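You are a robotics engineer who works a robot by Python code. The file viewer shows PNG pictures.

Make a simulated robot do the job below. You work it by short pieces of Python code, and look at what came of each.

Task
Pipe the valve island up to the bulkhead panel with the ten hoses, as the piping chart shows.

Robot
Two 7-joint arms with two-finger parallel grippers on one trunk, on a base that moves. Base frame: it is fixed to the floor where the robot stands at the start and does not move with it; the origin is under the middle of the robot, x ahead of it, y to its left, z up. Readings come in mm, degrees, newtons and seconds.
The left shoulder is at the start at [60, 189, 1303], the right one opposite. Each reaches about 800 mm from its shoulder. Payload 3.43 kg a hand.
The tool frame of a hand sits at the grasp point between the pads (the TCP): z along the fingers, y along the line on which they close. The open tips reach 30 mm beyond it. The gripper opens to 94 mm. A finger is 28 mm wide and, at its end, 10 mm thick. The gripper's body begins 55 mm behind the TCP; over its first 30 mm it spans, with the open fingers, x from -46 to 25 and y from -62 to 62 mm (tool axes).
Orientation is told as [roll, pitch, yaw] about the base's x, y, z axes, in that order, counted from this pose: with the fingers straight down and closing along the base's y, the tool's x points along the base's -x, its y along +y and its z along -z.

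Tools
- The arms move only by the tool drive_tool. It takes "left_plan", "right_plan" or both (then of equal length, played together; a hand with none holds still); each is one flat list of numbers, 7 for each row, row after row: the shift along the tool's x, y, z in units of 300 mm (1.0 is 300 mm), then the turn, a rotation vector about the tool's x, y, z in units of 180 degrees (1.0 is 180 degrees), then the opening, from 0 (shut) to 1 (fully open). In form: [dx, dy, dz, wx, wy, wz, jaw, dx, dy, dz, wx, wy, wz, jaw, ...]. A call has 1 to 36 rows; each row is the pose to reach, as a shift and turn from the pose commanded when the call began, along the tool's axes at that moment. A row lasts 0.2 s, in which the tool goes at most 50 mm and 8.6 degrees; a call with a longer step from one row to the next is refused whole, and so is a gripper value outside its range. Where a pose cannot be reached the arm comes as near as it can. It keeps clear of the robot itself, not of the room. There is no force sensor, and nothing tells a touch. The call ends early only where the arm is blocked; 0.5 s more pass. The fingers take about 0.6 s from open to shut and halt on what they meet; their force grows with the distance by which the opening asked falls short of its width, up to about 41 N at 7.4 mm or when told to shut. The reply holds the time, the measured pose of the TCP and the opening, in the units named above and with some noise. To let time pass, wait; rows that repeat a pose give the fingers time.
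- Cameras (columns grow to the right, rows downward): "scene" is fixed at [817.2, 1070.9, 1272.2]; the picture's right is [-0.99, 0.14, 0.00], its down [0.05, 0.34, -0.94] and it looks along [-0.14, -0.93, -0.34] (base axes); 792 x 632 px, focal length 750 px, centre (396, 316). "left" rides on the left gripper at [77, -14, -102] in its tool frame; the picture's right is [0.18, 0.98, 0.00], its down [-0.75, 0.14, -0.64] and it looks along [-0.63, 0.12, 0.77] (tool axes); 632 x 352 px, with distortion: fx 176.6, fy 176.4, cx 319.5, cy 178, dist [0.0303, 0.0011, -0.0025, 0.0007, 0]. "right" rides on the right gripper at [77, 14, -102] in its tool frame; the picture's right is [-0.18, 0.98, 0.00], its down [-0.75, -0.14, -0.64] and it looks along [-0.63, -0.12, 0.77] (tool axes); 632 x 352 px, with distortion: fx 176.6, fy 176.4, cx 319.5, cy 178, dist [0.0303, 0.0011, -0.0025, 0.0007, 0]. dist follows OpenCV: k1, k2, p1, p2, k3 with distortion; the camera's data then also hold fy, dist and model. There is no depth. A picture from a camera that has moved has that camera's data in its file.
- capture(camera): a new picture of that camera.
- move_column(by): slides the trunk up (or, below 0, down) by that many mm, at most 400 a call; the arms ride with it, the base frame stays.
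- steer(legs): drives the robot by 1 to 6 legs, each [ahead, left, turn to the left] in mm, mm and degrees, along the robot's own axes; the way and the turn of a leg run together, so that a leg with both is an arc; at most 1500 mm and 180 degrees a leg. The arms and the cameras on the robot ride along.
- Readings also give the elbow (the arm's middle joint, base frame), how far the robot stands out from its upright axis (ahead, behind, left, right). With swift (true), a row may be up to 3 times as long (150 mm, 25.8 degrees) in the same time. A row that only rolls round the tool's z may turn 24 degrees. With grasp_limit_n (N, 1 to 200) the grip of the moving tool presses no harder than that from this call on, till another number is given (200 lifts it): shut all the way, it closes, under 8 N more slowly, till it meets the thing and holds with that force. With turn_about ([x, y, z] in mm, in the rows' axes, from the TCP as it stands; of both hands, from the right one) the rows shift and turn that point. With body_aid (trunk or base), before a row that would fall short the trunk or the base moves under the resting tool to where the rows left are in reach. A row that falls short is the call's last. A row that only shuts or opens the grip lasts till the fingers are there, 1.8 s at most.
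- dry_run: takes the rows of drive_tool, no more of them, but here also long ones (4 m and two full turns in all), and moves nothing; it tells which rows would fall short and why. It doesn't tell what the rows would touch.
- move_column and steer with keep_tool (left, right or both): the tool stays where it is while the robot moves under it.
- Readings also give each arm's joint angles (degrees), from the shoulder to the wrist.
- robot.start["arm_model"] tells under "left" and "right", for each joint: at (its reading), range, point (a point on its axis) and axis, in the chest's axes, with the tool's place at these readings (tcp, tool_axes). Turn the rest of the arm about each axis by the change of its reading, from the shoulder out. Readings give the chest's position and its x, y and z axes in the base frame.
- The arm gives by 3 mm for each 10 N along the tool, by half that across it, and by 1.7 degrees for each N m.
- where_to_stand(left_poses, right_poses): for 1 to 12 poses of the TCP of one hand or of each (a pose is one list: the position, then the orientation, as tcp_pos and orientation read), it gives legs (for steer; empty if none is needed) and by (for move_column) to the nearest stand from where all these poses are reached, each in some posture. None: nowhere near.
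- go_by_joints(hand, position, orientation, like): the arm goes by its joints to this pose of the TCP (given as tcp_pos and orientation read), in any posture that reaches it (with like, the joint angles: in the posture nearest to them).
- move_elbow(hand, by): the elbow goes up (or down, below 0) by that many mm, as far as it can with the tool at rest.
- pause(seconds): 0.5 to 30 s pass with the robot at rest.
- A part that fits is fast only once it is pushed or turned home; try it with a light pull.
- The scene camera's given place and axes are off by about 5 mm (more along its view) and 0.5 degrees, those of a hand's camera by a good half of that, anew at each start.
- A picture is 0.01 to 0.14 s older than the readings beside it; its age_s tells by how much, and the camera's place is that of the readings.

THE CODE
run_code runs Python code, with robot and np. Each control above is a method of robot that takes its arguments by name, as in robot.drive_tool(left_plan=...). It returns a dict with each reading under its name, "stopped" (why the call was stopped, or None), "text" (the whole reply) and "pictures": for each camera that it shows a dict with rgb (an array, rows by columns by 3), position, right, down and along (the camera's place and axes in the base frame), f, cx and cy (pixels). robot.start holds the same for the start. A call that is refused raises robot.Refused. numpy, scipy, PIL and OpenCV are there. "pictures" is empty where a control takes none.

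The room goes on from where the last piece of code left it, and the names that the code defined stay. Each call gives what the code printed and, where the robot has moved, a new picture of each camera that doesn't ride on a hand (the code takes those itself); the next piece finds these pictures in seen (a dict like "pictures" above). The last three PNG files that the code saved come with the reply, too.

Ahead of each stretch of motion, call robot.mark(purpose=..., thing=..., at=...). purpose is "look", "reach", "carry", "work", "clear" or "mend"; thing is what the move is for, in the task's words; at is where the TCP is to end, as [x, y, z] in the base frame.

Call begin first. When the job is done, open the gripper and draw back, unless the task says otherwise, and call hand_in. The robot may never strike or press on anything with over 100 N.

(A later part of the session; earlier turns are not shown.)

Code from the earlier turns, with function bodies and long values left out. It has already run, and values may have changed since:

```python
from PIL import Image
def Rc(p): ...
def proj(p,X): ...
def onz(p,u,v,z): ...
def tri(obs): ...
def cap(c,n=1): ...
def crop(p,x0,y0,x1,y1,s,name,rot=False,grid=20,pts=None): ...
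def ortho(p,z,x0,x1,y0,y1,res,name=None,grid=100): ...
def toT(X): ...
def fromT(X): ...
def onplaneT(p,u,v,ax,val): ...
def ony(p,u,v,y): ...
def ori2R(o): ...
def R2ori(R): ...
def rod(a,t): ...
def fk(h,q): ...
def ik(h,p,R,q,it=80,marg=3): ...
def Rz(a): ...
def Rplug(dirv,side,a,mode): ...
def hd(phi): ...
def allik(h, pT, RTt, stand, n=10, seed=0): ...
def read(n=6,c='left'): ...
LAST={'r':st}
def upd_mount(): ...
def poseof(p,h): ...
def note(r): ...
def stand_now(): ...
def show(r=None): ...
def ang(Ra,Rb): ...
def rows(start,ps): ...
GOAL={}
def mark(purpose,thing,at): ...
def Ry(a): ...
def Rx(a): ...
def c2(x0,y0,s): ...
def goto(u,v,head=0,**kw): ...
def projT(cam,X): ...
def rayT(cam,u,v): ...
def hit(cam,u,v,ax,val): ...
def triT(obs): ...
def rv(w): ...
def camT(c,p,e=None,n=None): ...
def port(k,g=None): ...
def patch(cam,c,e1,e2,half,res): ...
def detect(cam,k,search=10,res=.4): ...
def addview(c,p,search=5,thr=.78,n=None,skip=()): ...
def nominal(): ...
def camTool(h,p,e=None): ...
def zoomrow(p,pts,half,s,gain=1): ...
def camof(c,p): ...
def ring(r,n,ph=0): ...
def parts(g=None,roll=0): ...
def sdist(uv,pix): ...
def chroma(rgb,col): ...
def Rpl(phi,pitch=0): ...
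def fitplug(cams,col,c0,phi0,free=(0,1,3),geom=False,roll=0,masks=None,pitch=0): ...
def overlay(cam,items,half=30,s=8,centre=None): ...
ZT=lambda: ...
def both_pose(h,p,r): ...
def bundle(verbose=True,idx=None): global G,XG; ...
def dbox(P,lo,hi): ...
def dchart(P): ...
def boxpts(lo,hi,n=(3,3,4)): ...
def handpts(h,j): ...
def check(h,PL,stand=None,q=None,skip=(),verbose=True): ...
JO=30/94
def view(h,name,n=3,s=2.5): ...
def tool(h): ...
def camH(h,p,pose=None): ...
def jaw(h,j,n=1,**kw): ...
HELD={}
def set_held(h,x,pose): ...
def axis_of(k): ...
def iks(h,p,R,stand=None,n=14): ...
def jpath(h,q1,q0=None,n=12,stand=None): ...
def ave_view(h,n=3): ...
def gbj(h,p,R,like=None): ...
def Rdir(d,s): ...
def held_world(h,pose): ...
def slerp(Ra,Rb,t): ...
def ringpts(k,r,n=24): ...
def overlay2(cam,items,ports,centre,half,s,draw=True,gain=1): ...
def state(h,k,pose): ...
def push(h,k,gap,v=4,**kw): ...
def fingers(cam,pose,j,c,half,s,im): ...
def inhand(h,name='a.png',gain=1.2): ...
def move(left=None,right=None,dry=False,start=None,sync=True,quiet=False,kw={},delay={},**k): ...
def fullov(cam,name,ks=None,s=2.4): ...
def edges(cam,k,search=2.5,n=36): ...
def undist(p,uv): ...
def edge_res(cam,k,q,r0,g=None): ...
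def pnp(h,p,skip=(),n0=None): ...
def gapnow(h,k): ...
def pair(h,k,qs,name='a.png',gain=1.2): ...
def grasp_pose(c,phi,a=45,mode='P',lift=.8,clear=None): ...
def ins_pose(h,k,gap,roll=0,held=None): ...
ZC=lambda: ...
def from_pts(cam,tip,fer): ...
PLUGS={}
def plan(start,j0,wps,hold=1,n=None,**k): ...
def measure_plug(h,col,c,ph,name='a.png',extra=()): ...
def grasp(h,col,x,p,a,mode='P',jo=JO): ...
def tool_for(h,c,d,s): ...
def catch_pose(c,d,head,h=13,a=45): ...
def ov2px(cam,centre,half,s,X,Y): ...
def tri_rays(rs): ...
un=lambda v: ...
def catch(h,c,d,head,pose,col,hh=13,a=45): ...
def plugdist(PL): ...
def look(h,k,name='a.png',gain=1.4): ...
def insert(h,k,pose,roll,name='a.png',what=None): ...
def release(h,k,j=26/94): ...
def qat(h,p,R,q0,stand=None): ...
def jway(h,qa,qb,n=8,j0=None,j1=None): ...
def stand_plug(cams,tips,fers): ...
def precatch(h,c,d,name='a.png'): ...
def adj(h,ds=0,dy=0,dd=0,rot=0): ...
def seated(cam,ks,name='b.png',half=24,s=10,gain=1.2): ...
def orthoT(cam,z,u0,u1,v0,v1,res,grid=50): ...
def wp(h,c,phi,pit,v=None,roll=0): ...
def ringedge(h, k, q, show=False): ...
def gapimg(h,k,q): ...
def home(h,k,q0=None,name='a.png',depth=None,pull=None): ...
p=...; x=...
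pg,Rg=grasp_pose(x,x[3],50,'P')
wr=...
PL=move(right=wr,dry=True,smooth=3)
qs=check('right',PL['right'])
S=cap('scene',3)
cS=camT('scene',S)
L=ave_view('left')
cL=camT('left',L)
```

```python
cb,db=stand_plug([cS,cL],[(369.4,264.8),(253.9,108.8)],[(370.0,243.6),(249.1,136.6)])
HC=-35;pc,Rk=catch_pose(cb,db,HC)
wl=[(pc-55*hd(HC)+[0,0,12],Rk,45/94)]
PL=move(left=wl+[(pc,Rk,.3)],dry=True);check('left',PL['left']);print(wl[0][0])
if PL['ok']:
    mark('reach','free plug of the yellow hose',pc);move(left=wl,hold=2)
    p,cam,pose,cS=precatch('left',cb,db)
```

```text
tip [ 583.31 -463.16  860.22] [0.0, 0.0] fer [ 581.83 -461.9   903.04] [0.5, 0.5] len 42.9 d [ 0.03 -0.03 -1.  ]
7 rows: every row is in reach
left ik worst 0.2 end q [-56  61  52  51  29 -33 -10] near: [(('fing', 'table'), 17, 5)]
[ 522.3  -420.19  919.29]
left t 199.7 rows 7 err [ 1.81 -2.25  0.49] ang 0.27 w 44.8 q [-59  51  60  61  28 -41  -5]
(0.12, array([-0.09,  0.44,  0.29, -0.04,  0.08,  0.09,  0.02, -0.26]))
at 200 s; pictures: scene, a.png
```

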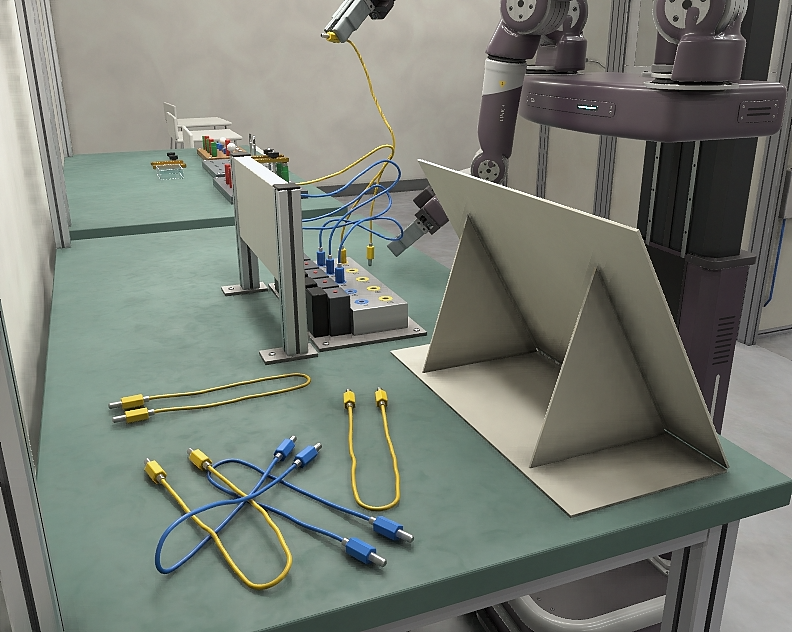

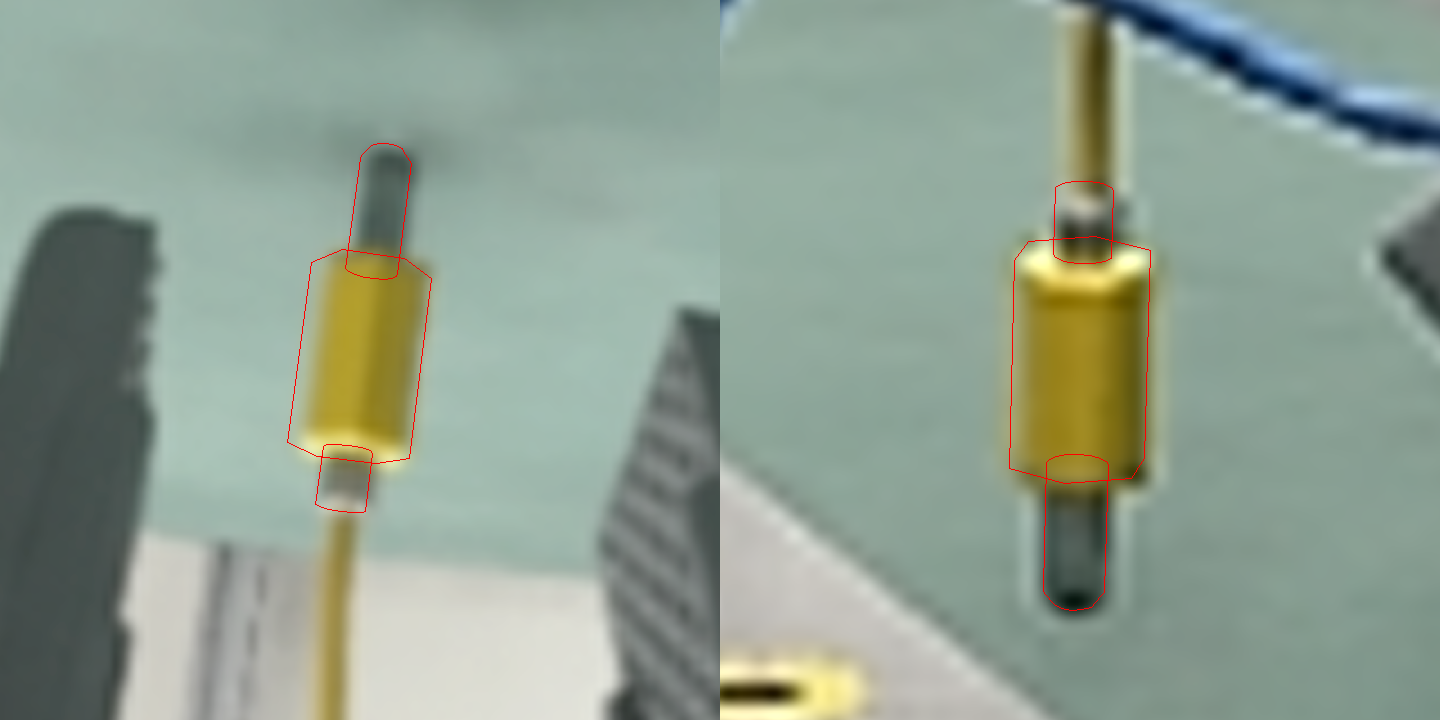

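```python
catch('left',cb,db,HC,pose,'yellow')
RL=38;Ph,Rh=ins_pose('left','B4',26,RL);P0,R0=tool('left');Rf=ins_pose('left','B4',26,42)[1]
wl=[(P0+[-15,15,40],slerp(R0,Rf,.5),0),((528,-350,985),Rf,0),((535,-250,985),Rf,0),((595,-232,980),Rf,0),(Ph+[-4,14,10],Rh,0,25),(Ph,Rh,0,10)]
wr=[wp('right',(635,-370,1275),18,8),wp('right',(640,-300,1275),14,8),wp('right',(700,-285,1255),10,5)]
PL=move(left=wl,right=wr,dry=True,hold=2);check('left',PL['left']);qs=check('right',PL['right']);print(plugdist(PL));print(qs[::3].round())
```

```text
left t 201.4 rows 6 err [-0.5  0.2 -0.3] ang 0.31 w 27.9 q [-56  61  52  52  28 -33 -10]
left width 11.6 None
[ 2.42  0.04 27.39] [ 0.71 -0.    0.71]
16 rows: right hand would fall short: row 9, 10, 11, 12 (row 9: joint 2, 5 at its end (1 is at the shoulder); short by 17.0 mm and 2.0 degrees; another posture of the arm reaches the last pose; with body_aid the robot looks for a place from which the rows are in reach)
left ik worst 0.2 end q [-26  41  62  64 -15 -32   5] near: []
right ik worst 3.6 end q [-20   2  26 107  84  -7 104] near: []
[388, 366, 345, 333, 328, 329, 328, 323, 317, 312, 309, 310, 313, 314, 314, 314]
[[ 12.   1.   9. 130.  97.  25.  57.]
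 [  4.  -3.  13. 132. 110.  18.  53.]
 [-12. -17.  34. 119. 144.   5.  33.]
 [-20. -11.  38. 108.  78.  -6. 107.]
 [-20.   2.  27. 107.  83.  -7. 104.]
 [-20.   2.  26. 107.  84.  -7. 104.]]
at 202 s; pictures: scene, a.png
```

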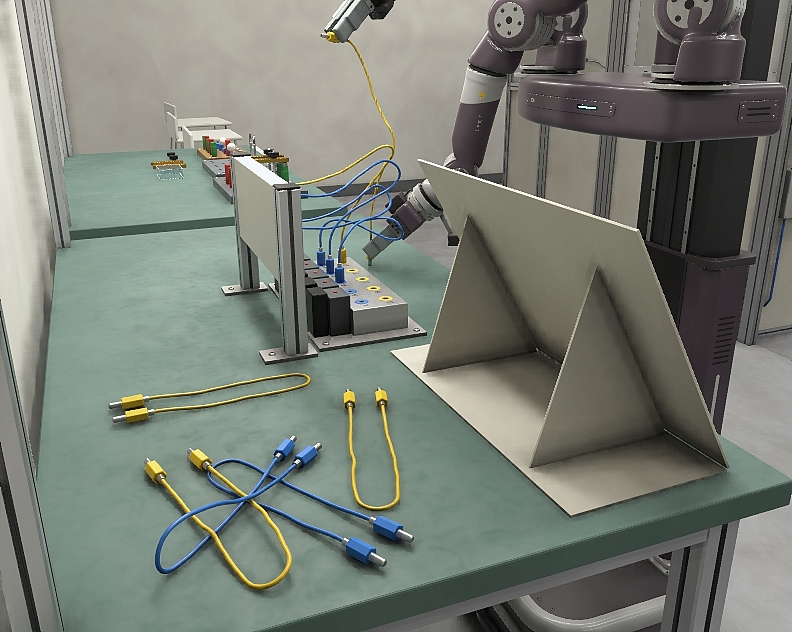

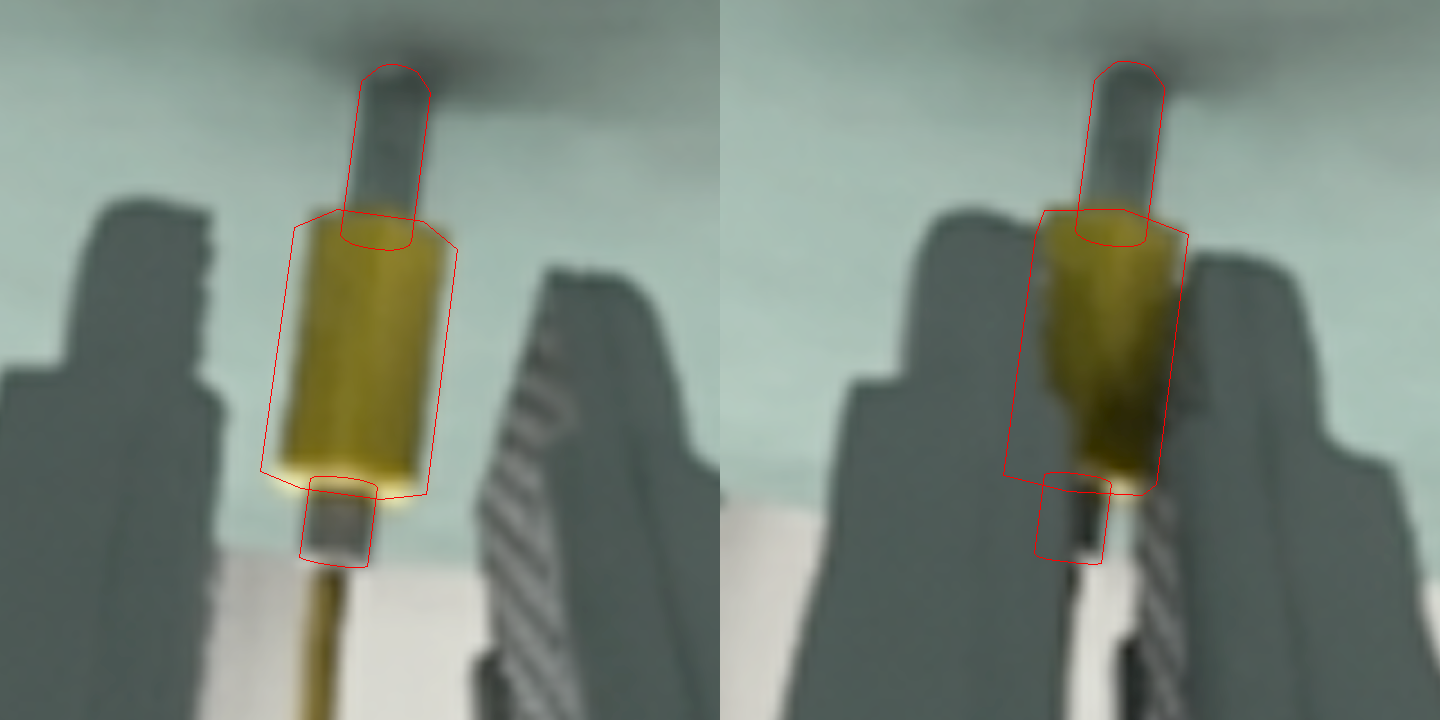

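```python
q0=np.array(LAST['r']['right_joint angles'])
w1=wp('right',(655,-310,1268),-2,5);w2=wp('right',(705,-275,1250),-4,3,roll=-5)
q1=qat('right',w1[0],w1[1],[-20,0,15,118,100,-18,80]);q2=qat('right',w2[0],w2[1],q1);print(q0.round(),q1.round(),q2.round())
wr=[(p_,R_,0.) for p_,R_,_ in jway('right',q0,q1,8)[1:]]+[w2]
print(np.array([w[0] for w in wr]).round())
PL=move(left=wl,right=wr,dry=True,hold=2);check('left',PL['left']);qs=check('right',PL['right']);print(plugdist(PL));print(qs[::2].round())
print(np.array([np.r_[a[0],b[0]] for a,b in zip(PL['left'],PL['right'])]).round())
```

```text
[ 12.   2.   9. 130.  97.  25.  57.] [-26.  -5.  25. 116.  96. -19. 104.] [-30.  14.  16. 105. 108. -27.  93.]
[[ 637. -414. 1290.]
 [ 639. -400. 1286.]
 [ 640. -385. 1283.]
 [ 641. -370. 1282.]
 [ 641. -355. 1282.]
 [ 640. -340. 1283.]
 [ 638. -325. 1286.]
 [ 635. -309. 1290.]
 [ 686. -272. 1273.]]
16 rows: every row is in reach
left ik worst 0.2 end q [-26  41  62  64 -15 -32   5] near: []
right ik worst 0.2 end q [-30  -2  45  85 119 -30  81] near: []
[387, 364, 341, 328, 322, 324, 323, 318, 313, 308, 305, 306, 309, 310, 310, 310]
[[ 12.   2.   9. 130.  97.  24.  58.]
 [  7.   2.   9. 130. 100.  18.  62.]
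 [ -4.   1.  11. 127. 110.   6.  64.]
 [-15. -13.  37. 110. 119.  -8.  68.]
 [-24. -16.  48.  98. 116. -20.  80.]
 [-28.  -9.  48.  90. 117. -26.  83.]
 [-29.  -3.  46.  86. 119. -29.  81.]
 [-30.  -2.  45.  85. 119. -30.  81.]]
[[ 564. -447.  916.  633. -427. 1294.]
 [ 554. -432.  939.  635. -421. 1293.]
 [ 542. -400.  963.  637. -411. 1290.]
 [ 533. -361.  977.  639. -396. 1287.]
 [ 530. -320.  984.  640. -379. 1284.]
 [ 535. -278.  985.  640. -361. 1283.]
 [ 555. -248.  983.  639. -344. 1284.]
 [ 587. -239.  981.  640. -326. 1285.]
 [ 613. -246.  978.  645. -311. 1285.]
 [ 632. -260.  976.  655. -297. 1283.]
 [ 648. -273.  974.  667. -285. 1279.]
 [ 655. -283.  969.  678. -278. 1275.]
 [ 657. -288.  965.  684. -273. 1273.]
 [ 657. -290.  964.  686. -272. 1273.]
 [ 657. -290.  964.  686. -272. 1273.]
 [ 657. -290.  964.  686. -272. 1273.]]
at 202 s; pictures: scene
```

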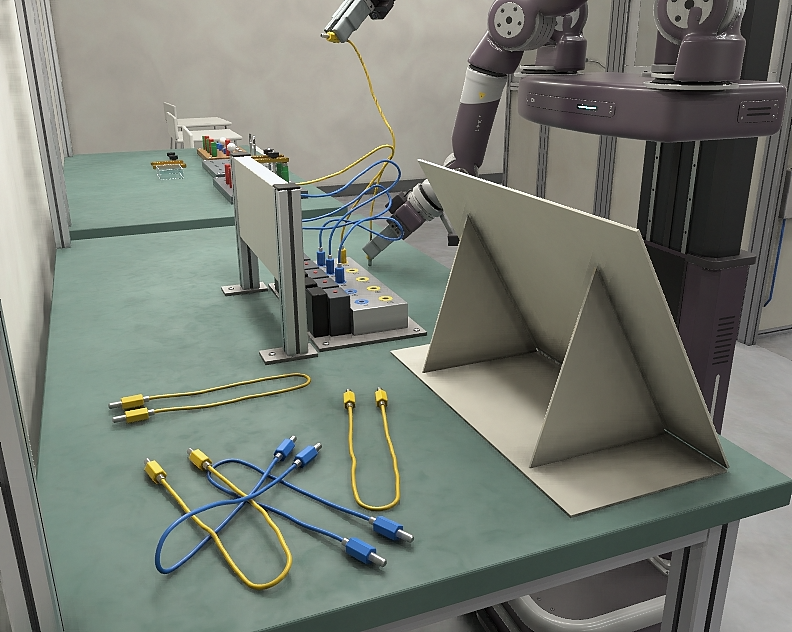

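```python
w2=wp('right',(700,-255,1250),-2,3,roll=-5);wr[-1]=w2
PL=move(left=wl,right=wr,dry=True,hold=2)
if PL['ok']:
    mark('carry','yellow hose to NEST port B',Ph);move(left=wl,right=wr,hold=2)
    p,cam,pose=look('left','B4');_=inhand('right','b.png')
```

```text
16 rows: every row is in reach
left t 205.9 rows 16 err [-0.78  1.28 -0.36] ang 0.32 w 11.5 q [-26  42  60  66 -16 -33   5]
right t 205.9 rows 16 err [-0.07  0.94 -1.02] ang 0.14 w 11.6 q [-32   2  38  90 116 -29  85]
pnp ({'A1': 20, 'A2': 33, 'B2': 36, 'B3': 36, 'B4': 30, 'P1': 36, 'P6': 36, 'P7': 36, 'P8': 36}, 0.13, array([-0.82,  0.22, -0.62, -0.02,  0.04, -0.06,  0.01, -0.3 ]))
{'gap': 24.95, 'tipoff': array([-1.93,  1.16,  0.  ]), 'tilt': 0.33}
({'P1': 17, 'P2': 16, 'P4': 16}, 0.13, array([-0.1 ,  0.02, -0.03, -0.  ,  0.01,  0.01,  0.  , -0.12]))
at 206 s; pictures: scene, a.png, b.png
```

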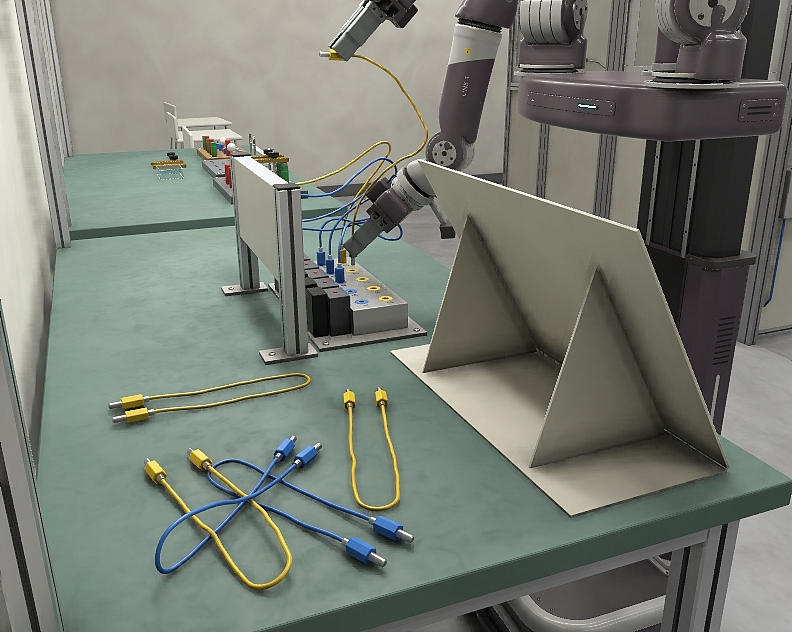

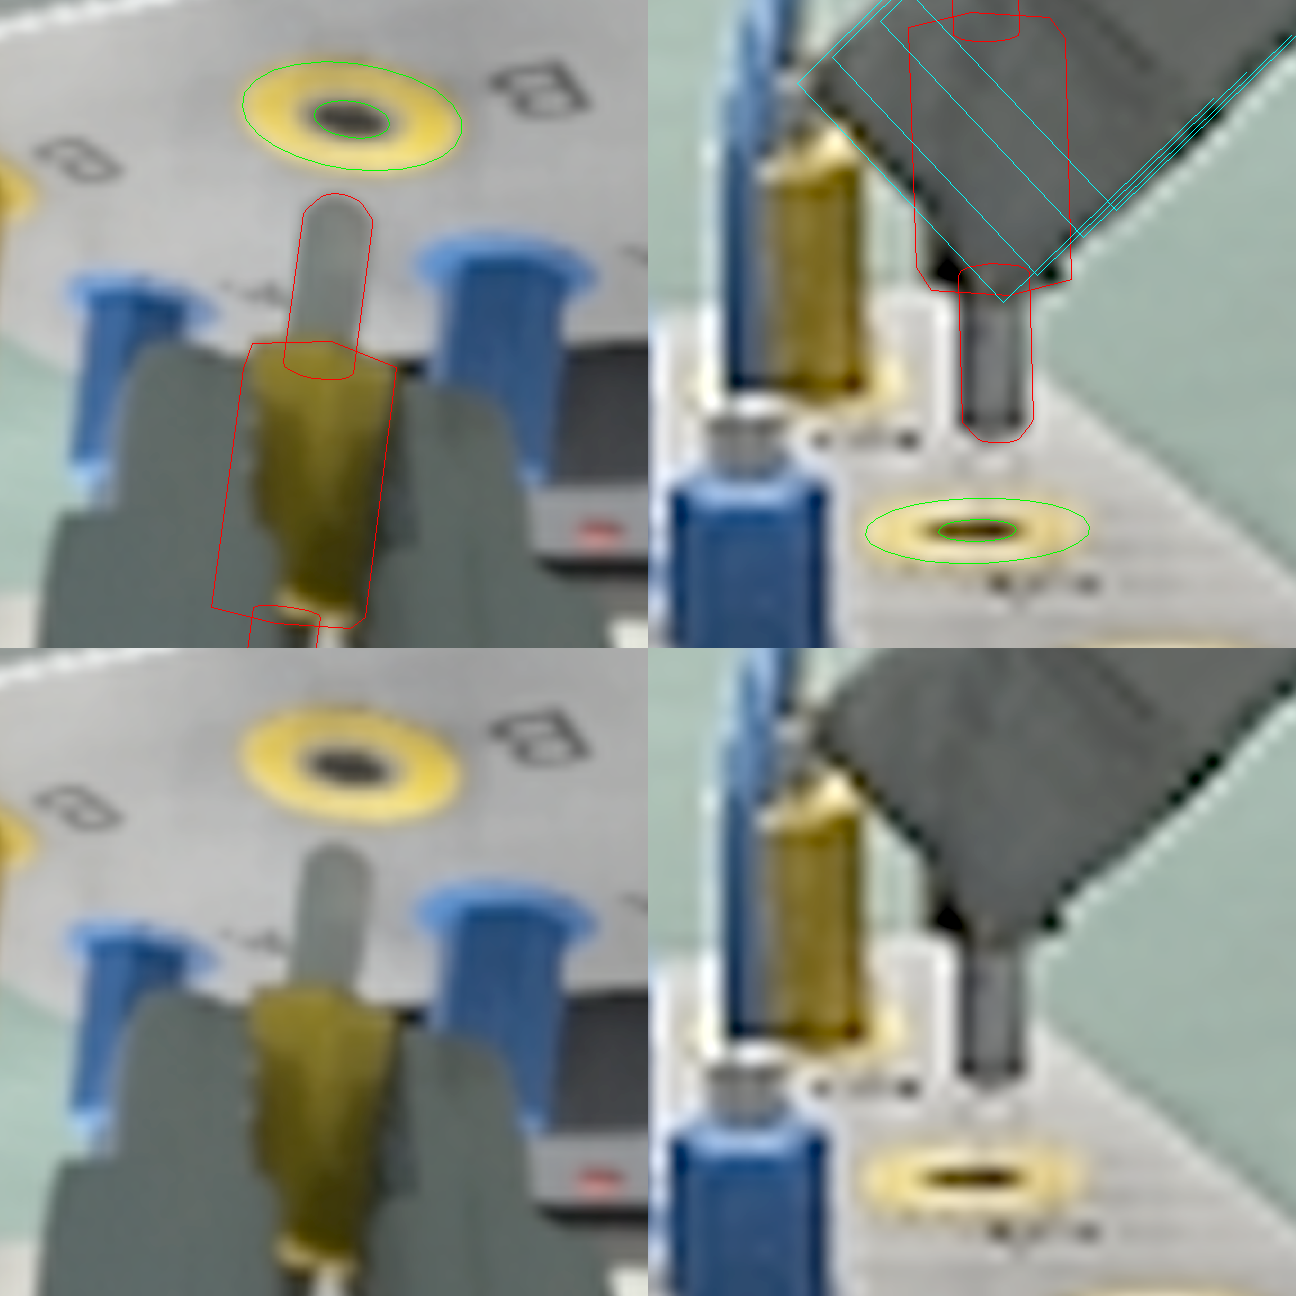

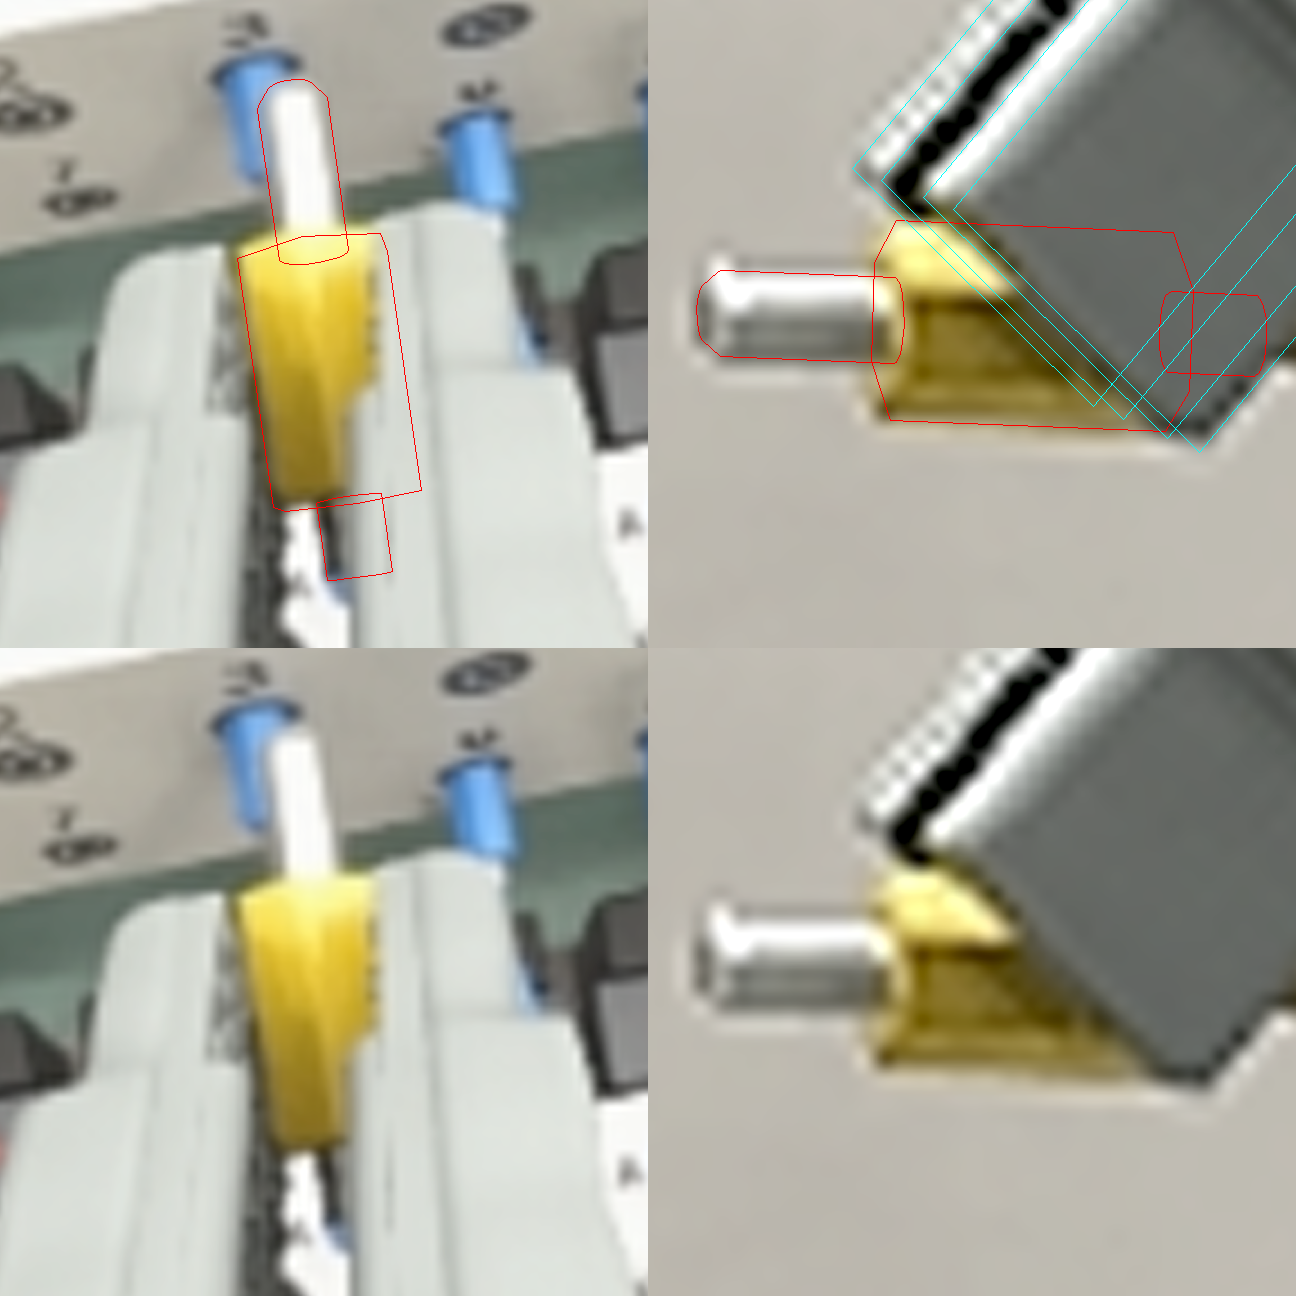

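```python
ok=insert('left','B4',pose,RL,what='yellow hose plug into NEST port B');print(ok)
```

```text
cmd gap 9.0 {'gap': 13.84, 'tipoff': array([ 0.29, -0.79,  0.  ]), 'tilt': 0.67} rings 8 0.14 reading 14.43
NOT ENTERED
False
at 207 s; pictures: scene, a.png
```

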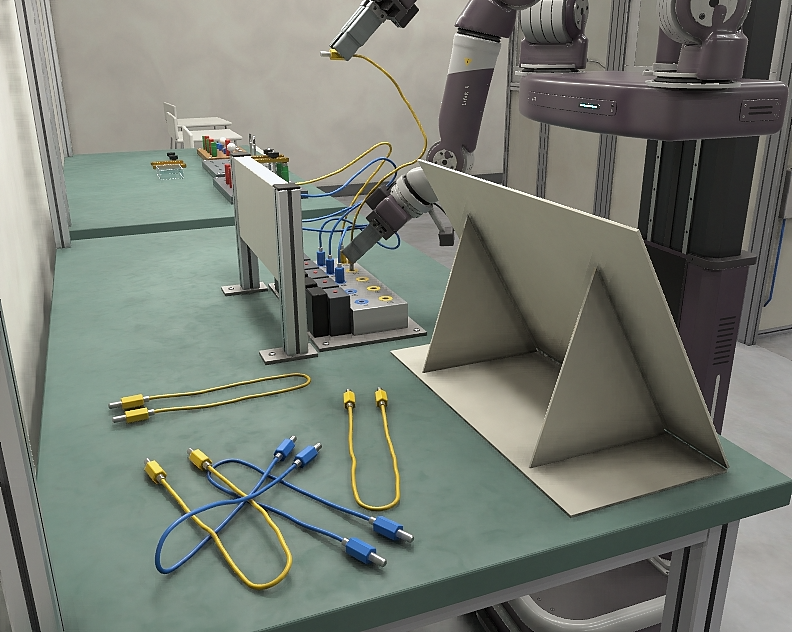

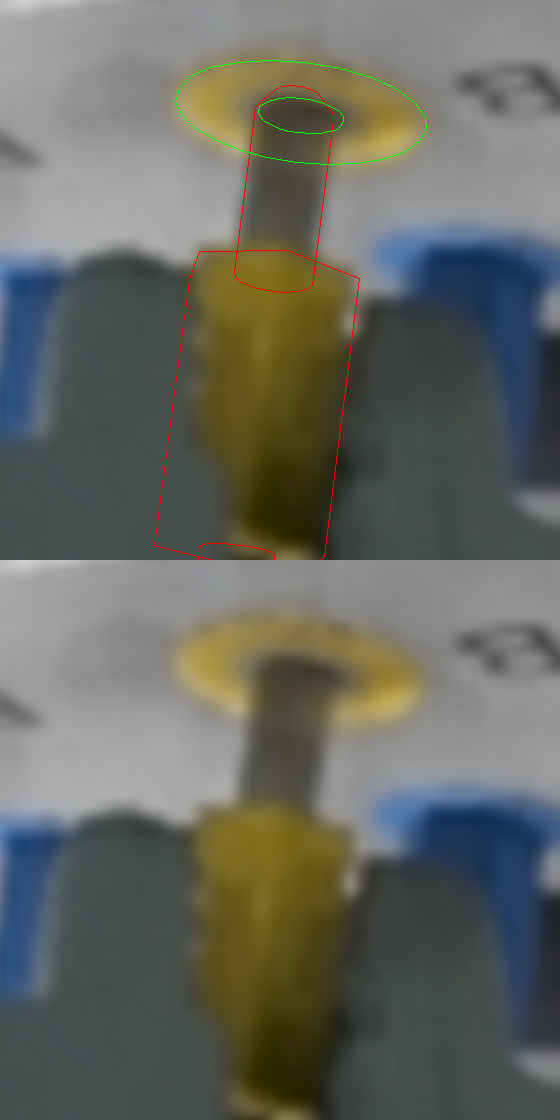

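```python
def nudge(h,k,off,g0=11.5,g1=8):
    P,R=GOAL[h];ax=axis_of(k);g=state(h,k,(P,R))['gap'];sh=-np.array(off,float)
    r=move(**{h:[(P+ax*(g-g0)+sh*.5,R,0,3),(P+ax*(g-g0)+sh,R,0,1),(P+ax*(g-g1)+sh,R,0,3)]},start={h:(P,R)},smooth=.6,hold=2,quiet=True)
    q=gapnow(h,k);pair(h,k,(q,));return state(h,k,q[2])['gap']
mark('mend','yellow hose plug into NEST port B',ins_pose('left','B4',0,RL)[0])
g=nudge('left','B4',[.4,-1.0,0])
if g<12: 
    mark('work','yellow hose plug into NEST port B',ins_pose('left','B4',0,RL)[0]);print(home('left','B4'))
```

```text
cmd gap 8.0 {'gap': 13.4, 'tipoff': array([-0.02, -0.32,  0.  ]), 'tilt': 0.92} rings 8 0.13 reading 13.96
at 209 s; pictures: scene, a.png
```

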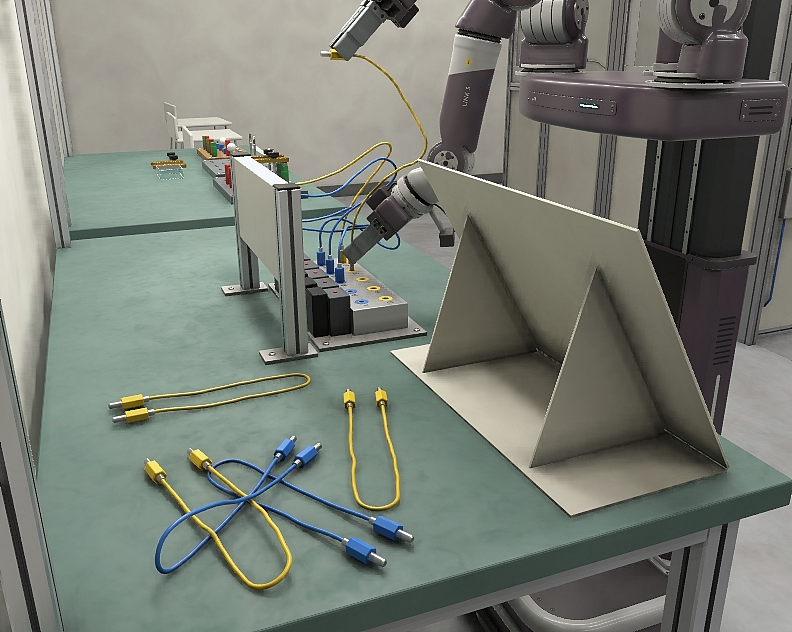

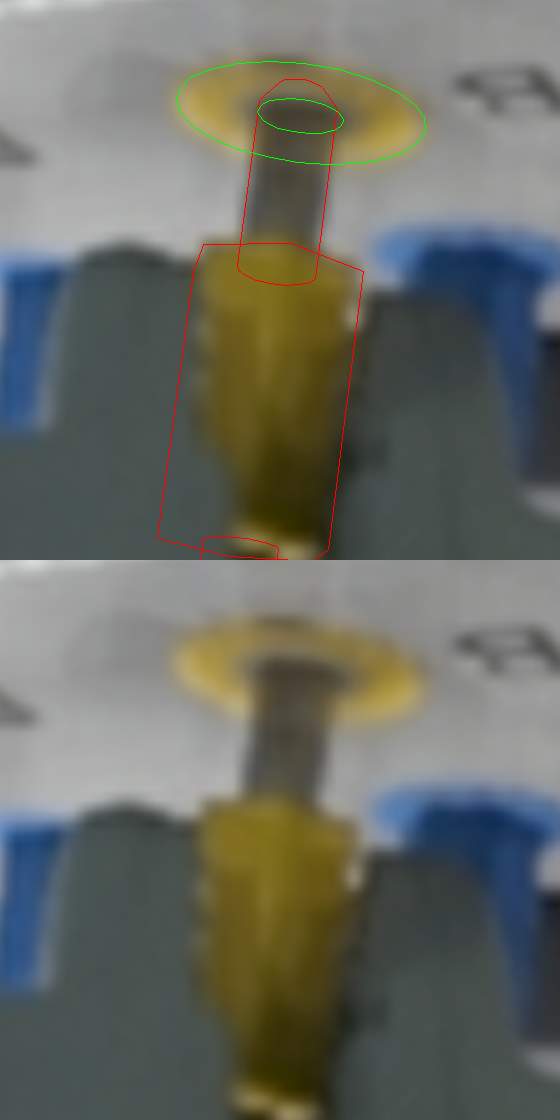

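```python
p=ave_view('left',4);cam,pose,info=pnp('left',p,skip=('B4',));print(info,state('left','B4',pose),state('left','B4',GOAL['left']))
S=cap('scene',8);cS=camT('scene',S);it=[held_world('left',pose)];ctr=port('B4')+[0,0,6]
Image.fromarray(np.vstack([np.hstack([overlay2(cam,it,['B4'],ctr,16,20,d,1.5),overlay2(cS,it,['B4'],ctr,10,32,d,1.)]) for d in (True,False)])).save('a.png')
```

```text
({'A1': 17, 'A2': 31, 'B2': 36, 'B3': 36, 'P1': 36, 'P6': 36, 'P7': 28, 'P8': 24}, 0.13, array([ 0.14, -1.  , -0.57,  0.01, -0.02,  0.11,  0.06, -0.28])) {'gap': 13.41, 'tipoff': array([-0.03, -0.32,  0.  ]), 'tilt': 0.92} {'gap': 8.0, 'tipoff': array([-0.4,  1. ,  0. ]), 'tilt': 0.0}
at 209 s; pictures: a.png
```

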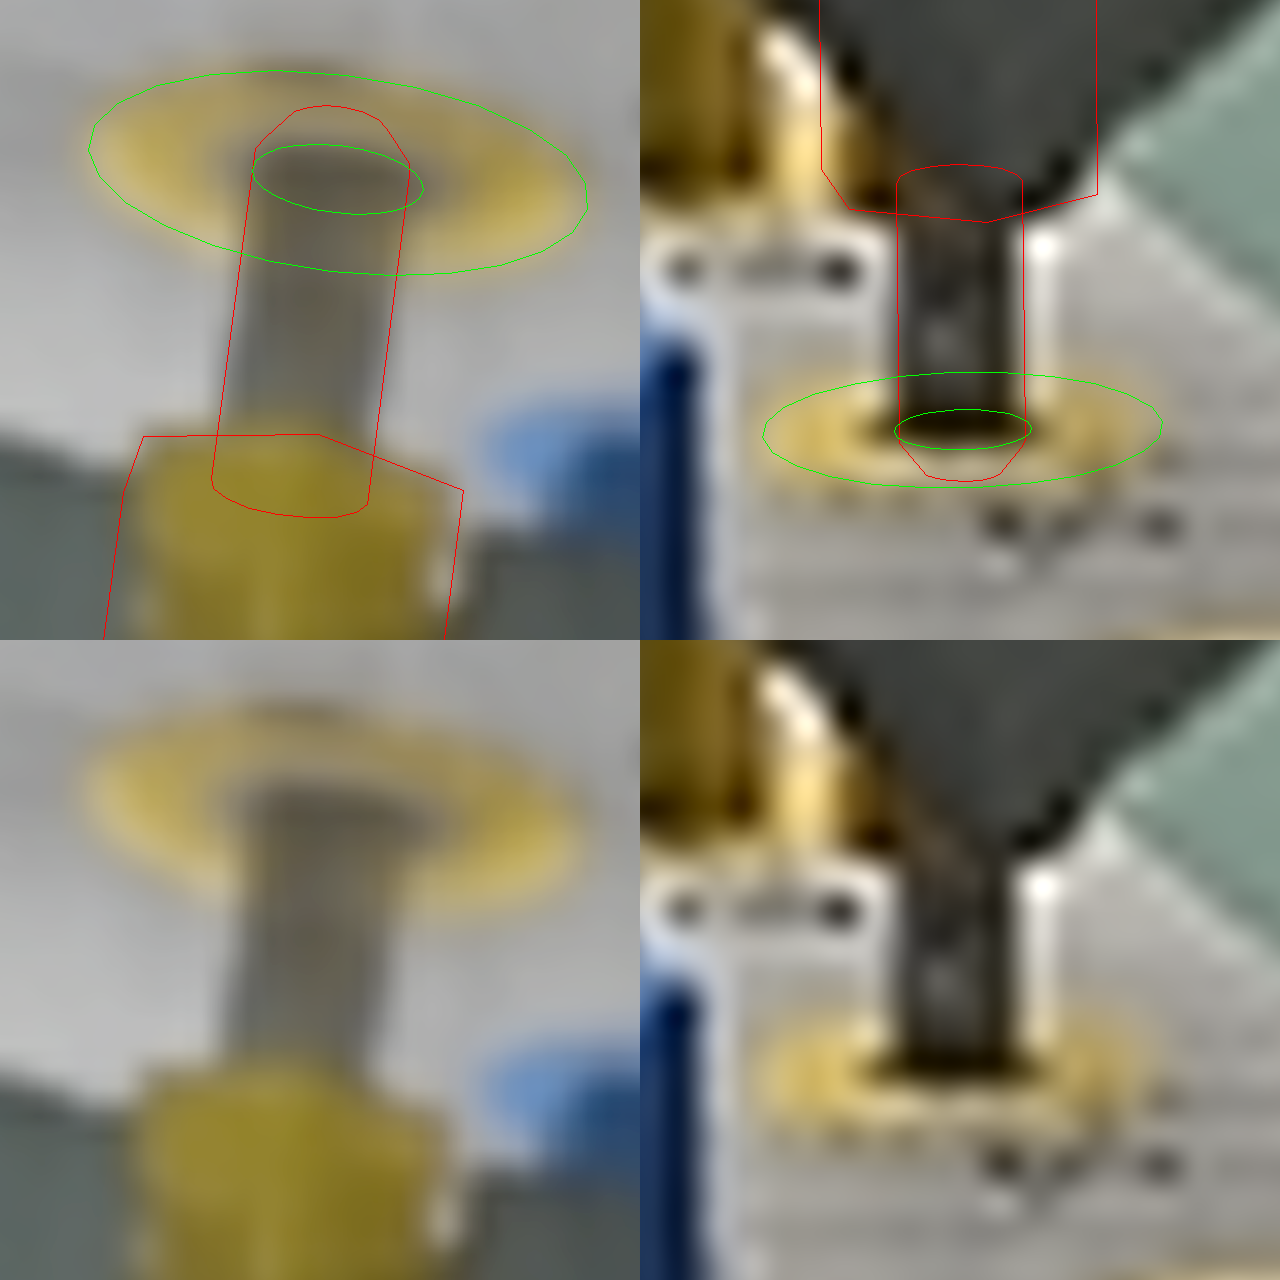

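```python
r=push('left','B4',14.4,quiet=True,hold=2);q=gapnow('left','B4');s=state('left','B4',q[2])
it=[held_world('left',q[2])]
Image.fromarray(np.hstack([overlay2(q[1],it,['B4'],ctr,16,20,d,1.5) for d in (True,False)])).save('a.png')
```

```text
cmd gap 14.4 {'gap': 13.73, 'tipoff': array([-0.1 ,  0.45,  0.  ]), 'tilt': 0.31} rings 8 0.15 reading 14.06
at 210 s; pictures: scene, a.png
```

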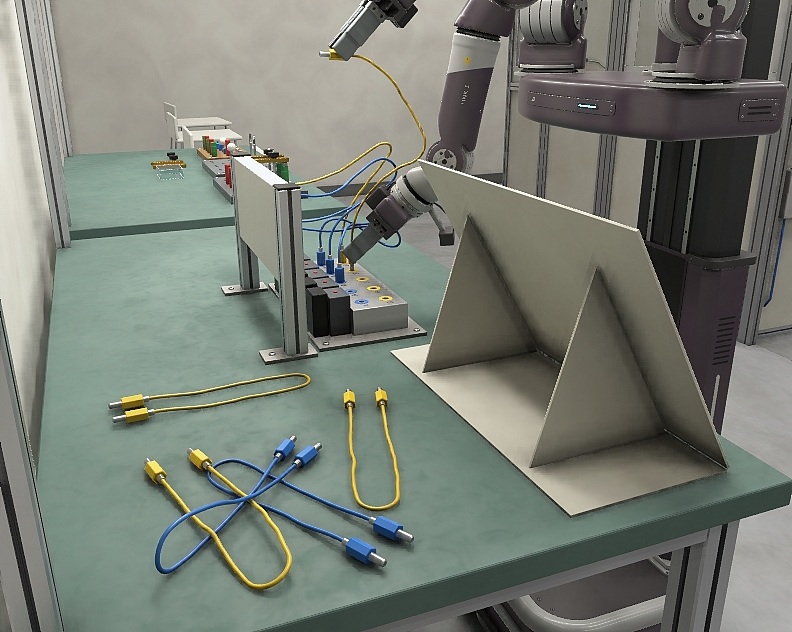

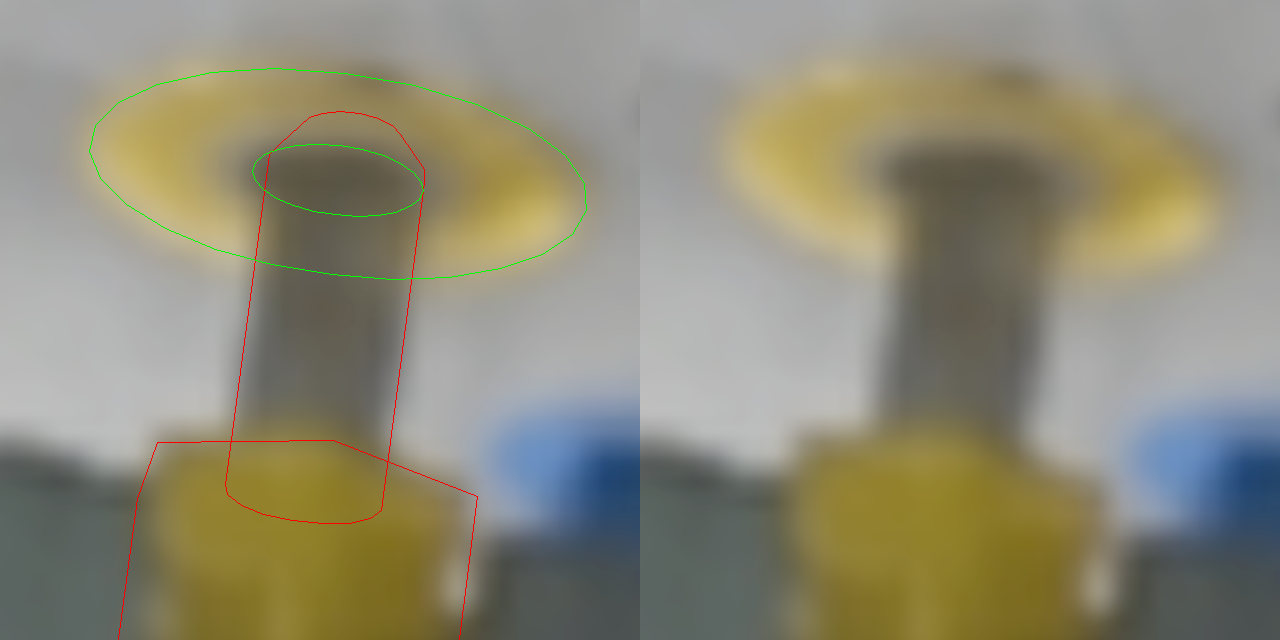

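```python
mark('work','yellow hose plug into NEST port B',ins_pose('left','B4',0,RL)[0])
r=push('left','B4',7.5,v=3,quiet=True,hold=1);q=gapnow('left','B4');g=state('left','B4',q[2])['gap']
if g<11.5: print(home('left','B4'))
else: pair('left','B4',(q,))
```

```text
cmd gap 7.5 {'gap': 8.25, 'tipoff': array([-0.25,  0.08,  0.  ]), 'tilt': 0.49} rings 8 0.14 reading 8.07
   cmd gap -7.25 {'gap': 0.43, 'tipoff': array([ 0.  , -0.01,  0.  ]), 'tilt': 0.87} rings 8 0.16 reading 0.93
   cmd gap 2.18 {'gap': 0.46, 'tipoff': array([-0.16,  0.13,  0.  ]), 'tilt': 0.23} rings 8 0.14 reading 0.97
pulled: moved 0.03 t 213.1 ring edge [-0.21, -0.3]
True
at 213 s; pictures: scene, a.png
```

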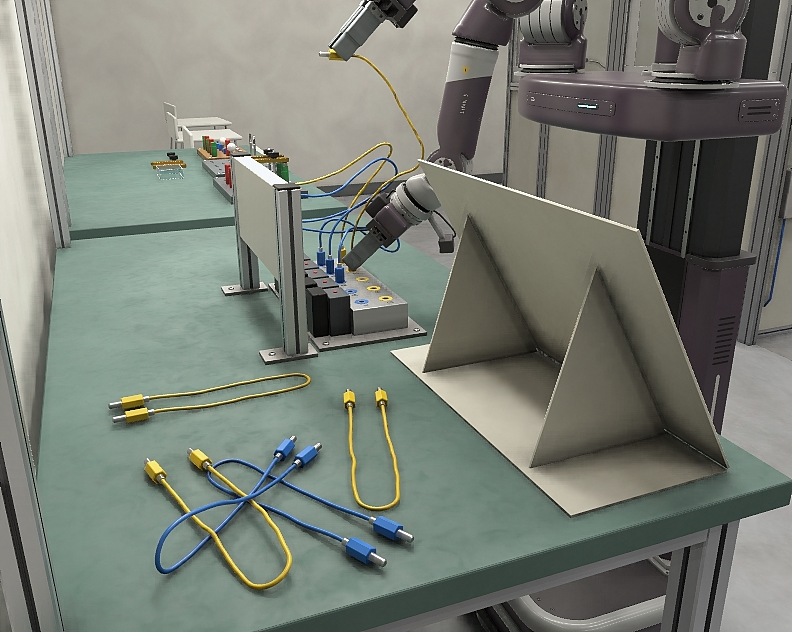

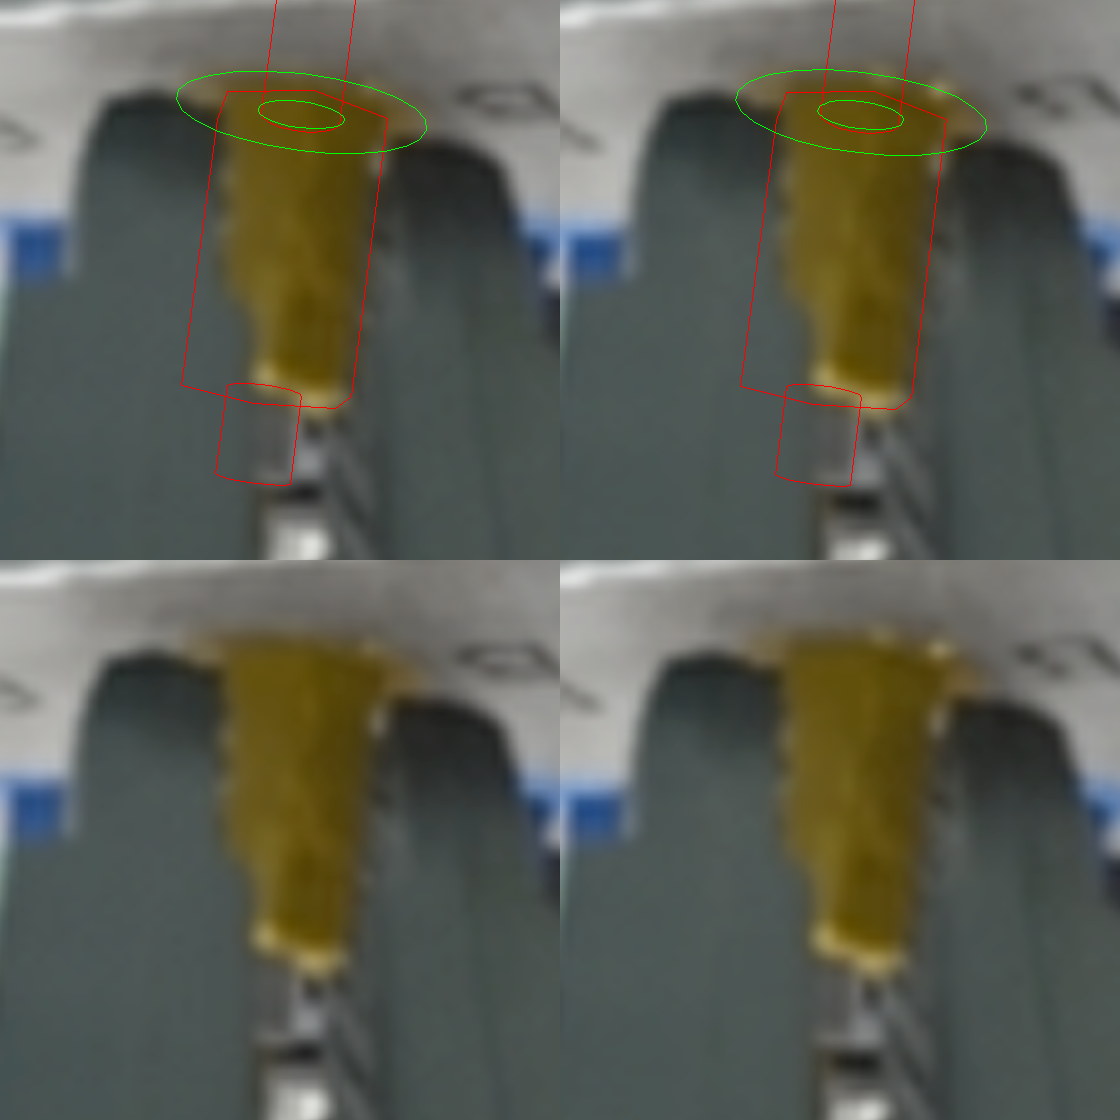

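```python
S=cap('scene',6);cS=camT('scene',S)
init={'Y1a':('yellow',(108.5,405),(149,399)),'Y1b':('yellow',(112,419.5),(154,411.5)),'Y2a':('yellow',(348.5,389),(349.5,407)),'Y2b':('yellow',(379,387),(383,405)),
'Y3a':('yellow',(146,458),(163,481)),'Y3b':('yellow',(189,449),(209,466)),'L1a':('blue',(320,444.5),(296,464)),'L1b':('blue',(295,437),(278,457)),'L2a':('blue',(386,563),(342,540)),'L2b':('blue',(413,539),(370,519.5))}
ims=[]
for k,(col,t,f) in init.items():
    c,ph=from_pts(cS,t,f);x,e=fitplug([cS],col,c,ph);PLUGS[k]=(x[:3],x[3]);print(k,np.round(c),round(ph),'->',x[:4].round(1),round(e,2))
    ims.append(overlay2(cS,[(x[:3],Rpl(x[3]))],[],x[:3],30,5))
Image.fromarray(np.vstack([np.hstack(ims[:5]),np.hstack(ims[5:])])).save('a.png');crop(S,130,420,430,600,5,'b.png')
print(LAST['r']['text'][-900:])
```

```text
Y1a [1043.   -9.  868.] -2 -> [1043.3   -3.6  867.5    0.5] 0.3
Y1b [1040.   28.  868.] 3 -> [1041.1   24.1  867.5  -16. ] 0.47
Y2a [802.  82. 868.] -107 -> [ 802.8   83.2  867.5 -105.6] 0.1
Y2b [765.  92. 868.] -105 -> [ 766.3   93.7  867.5 -105.7] 0.1
Y3a [1030.  161.  868.] -76 -> [1031.2  162.3  867.5  -75.5] 0.11
Y3b [985. 154. 868.] -71 -> [986.7 155.6 867.5 -72.2] 0.12
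L1a [884. 188. 868.] -140 -> [ 884.2  188.5  867.5 -138.3] 0.11
L1b [900. 166. 868.] -128 -> [ 901.5  167.   867.5 -126.2] 0.11
L2a [881. 352. 868.] 120 -> [880.7 353.1 867.5 116.5] 0.09
L2b [848. 332. 868.] 122 -> [848.7 333.1 867.5 118.7] 0.11
clock: 213.1
left_tcp_pos: [706.6, -131.1, 939.0]
left_orientation: [0.2, -44.9, -24.2]
left_width: 11.5
left_joint angles: [-26.5, 47.1, 59.7, 61.9, -13.0, -33.9, 3.1]
left_elbow: [489.2, -50.8, 1343.6]
right_tcp_pos: [720.8, -87.8, 1272.6]
right_orientation: [6.8, 42.8, -164.3]
right_width: 11.6
right_joint angles: [-32.1, 2.3, 38.3, 89.7, 116.0, -28.9, 84.6]
right_elbow: [421.4, -265.6, 1572.5]
left joints allow a turn about the tool's z of: [180.0, -170.0]
trunk travel left (down, up): [-885.0, 105.0]
robot x, y, heading: [223.5, -191.9, 13.3]
stands out: [541.0, 260.0, 277.0, 279.0]
chest position: [223.3, -191.1, 1314.2]
chest axes: [[0.9739, 0.227, -0.0017], [-0.227, 0.9739, -0.0002], [0.0016, 0.0006, 1.0]]
at 213 s; pictures: a.png, b.png
```

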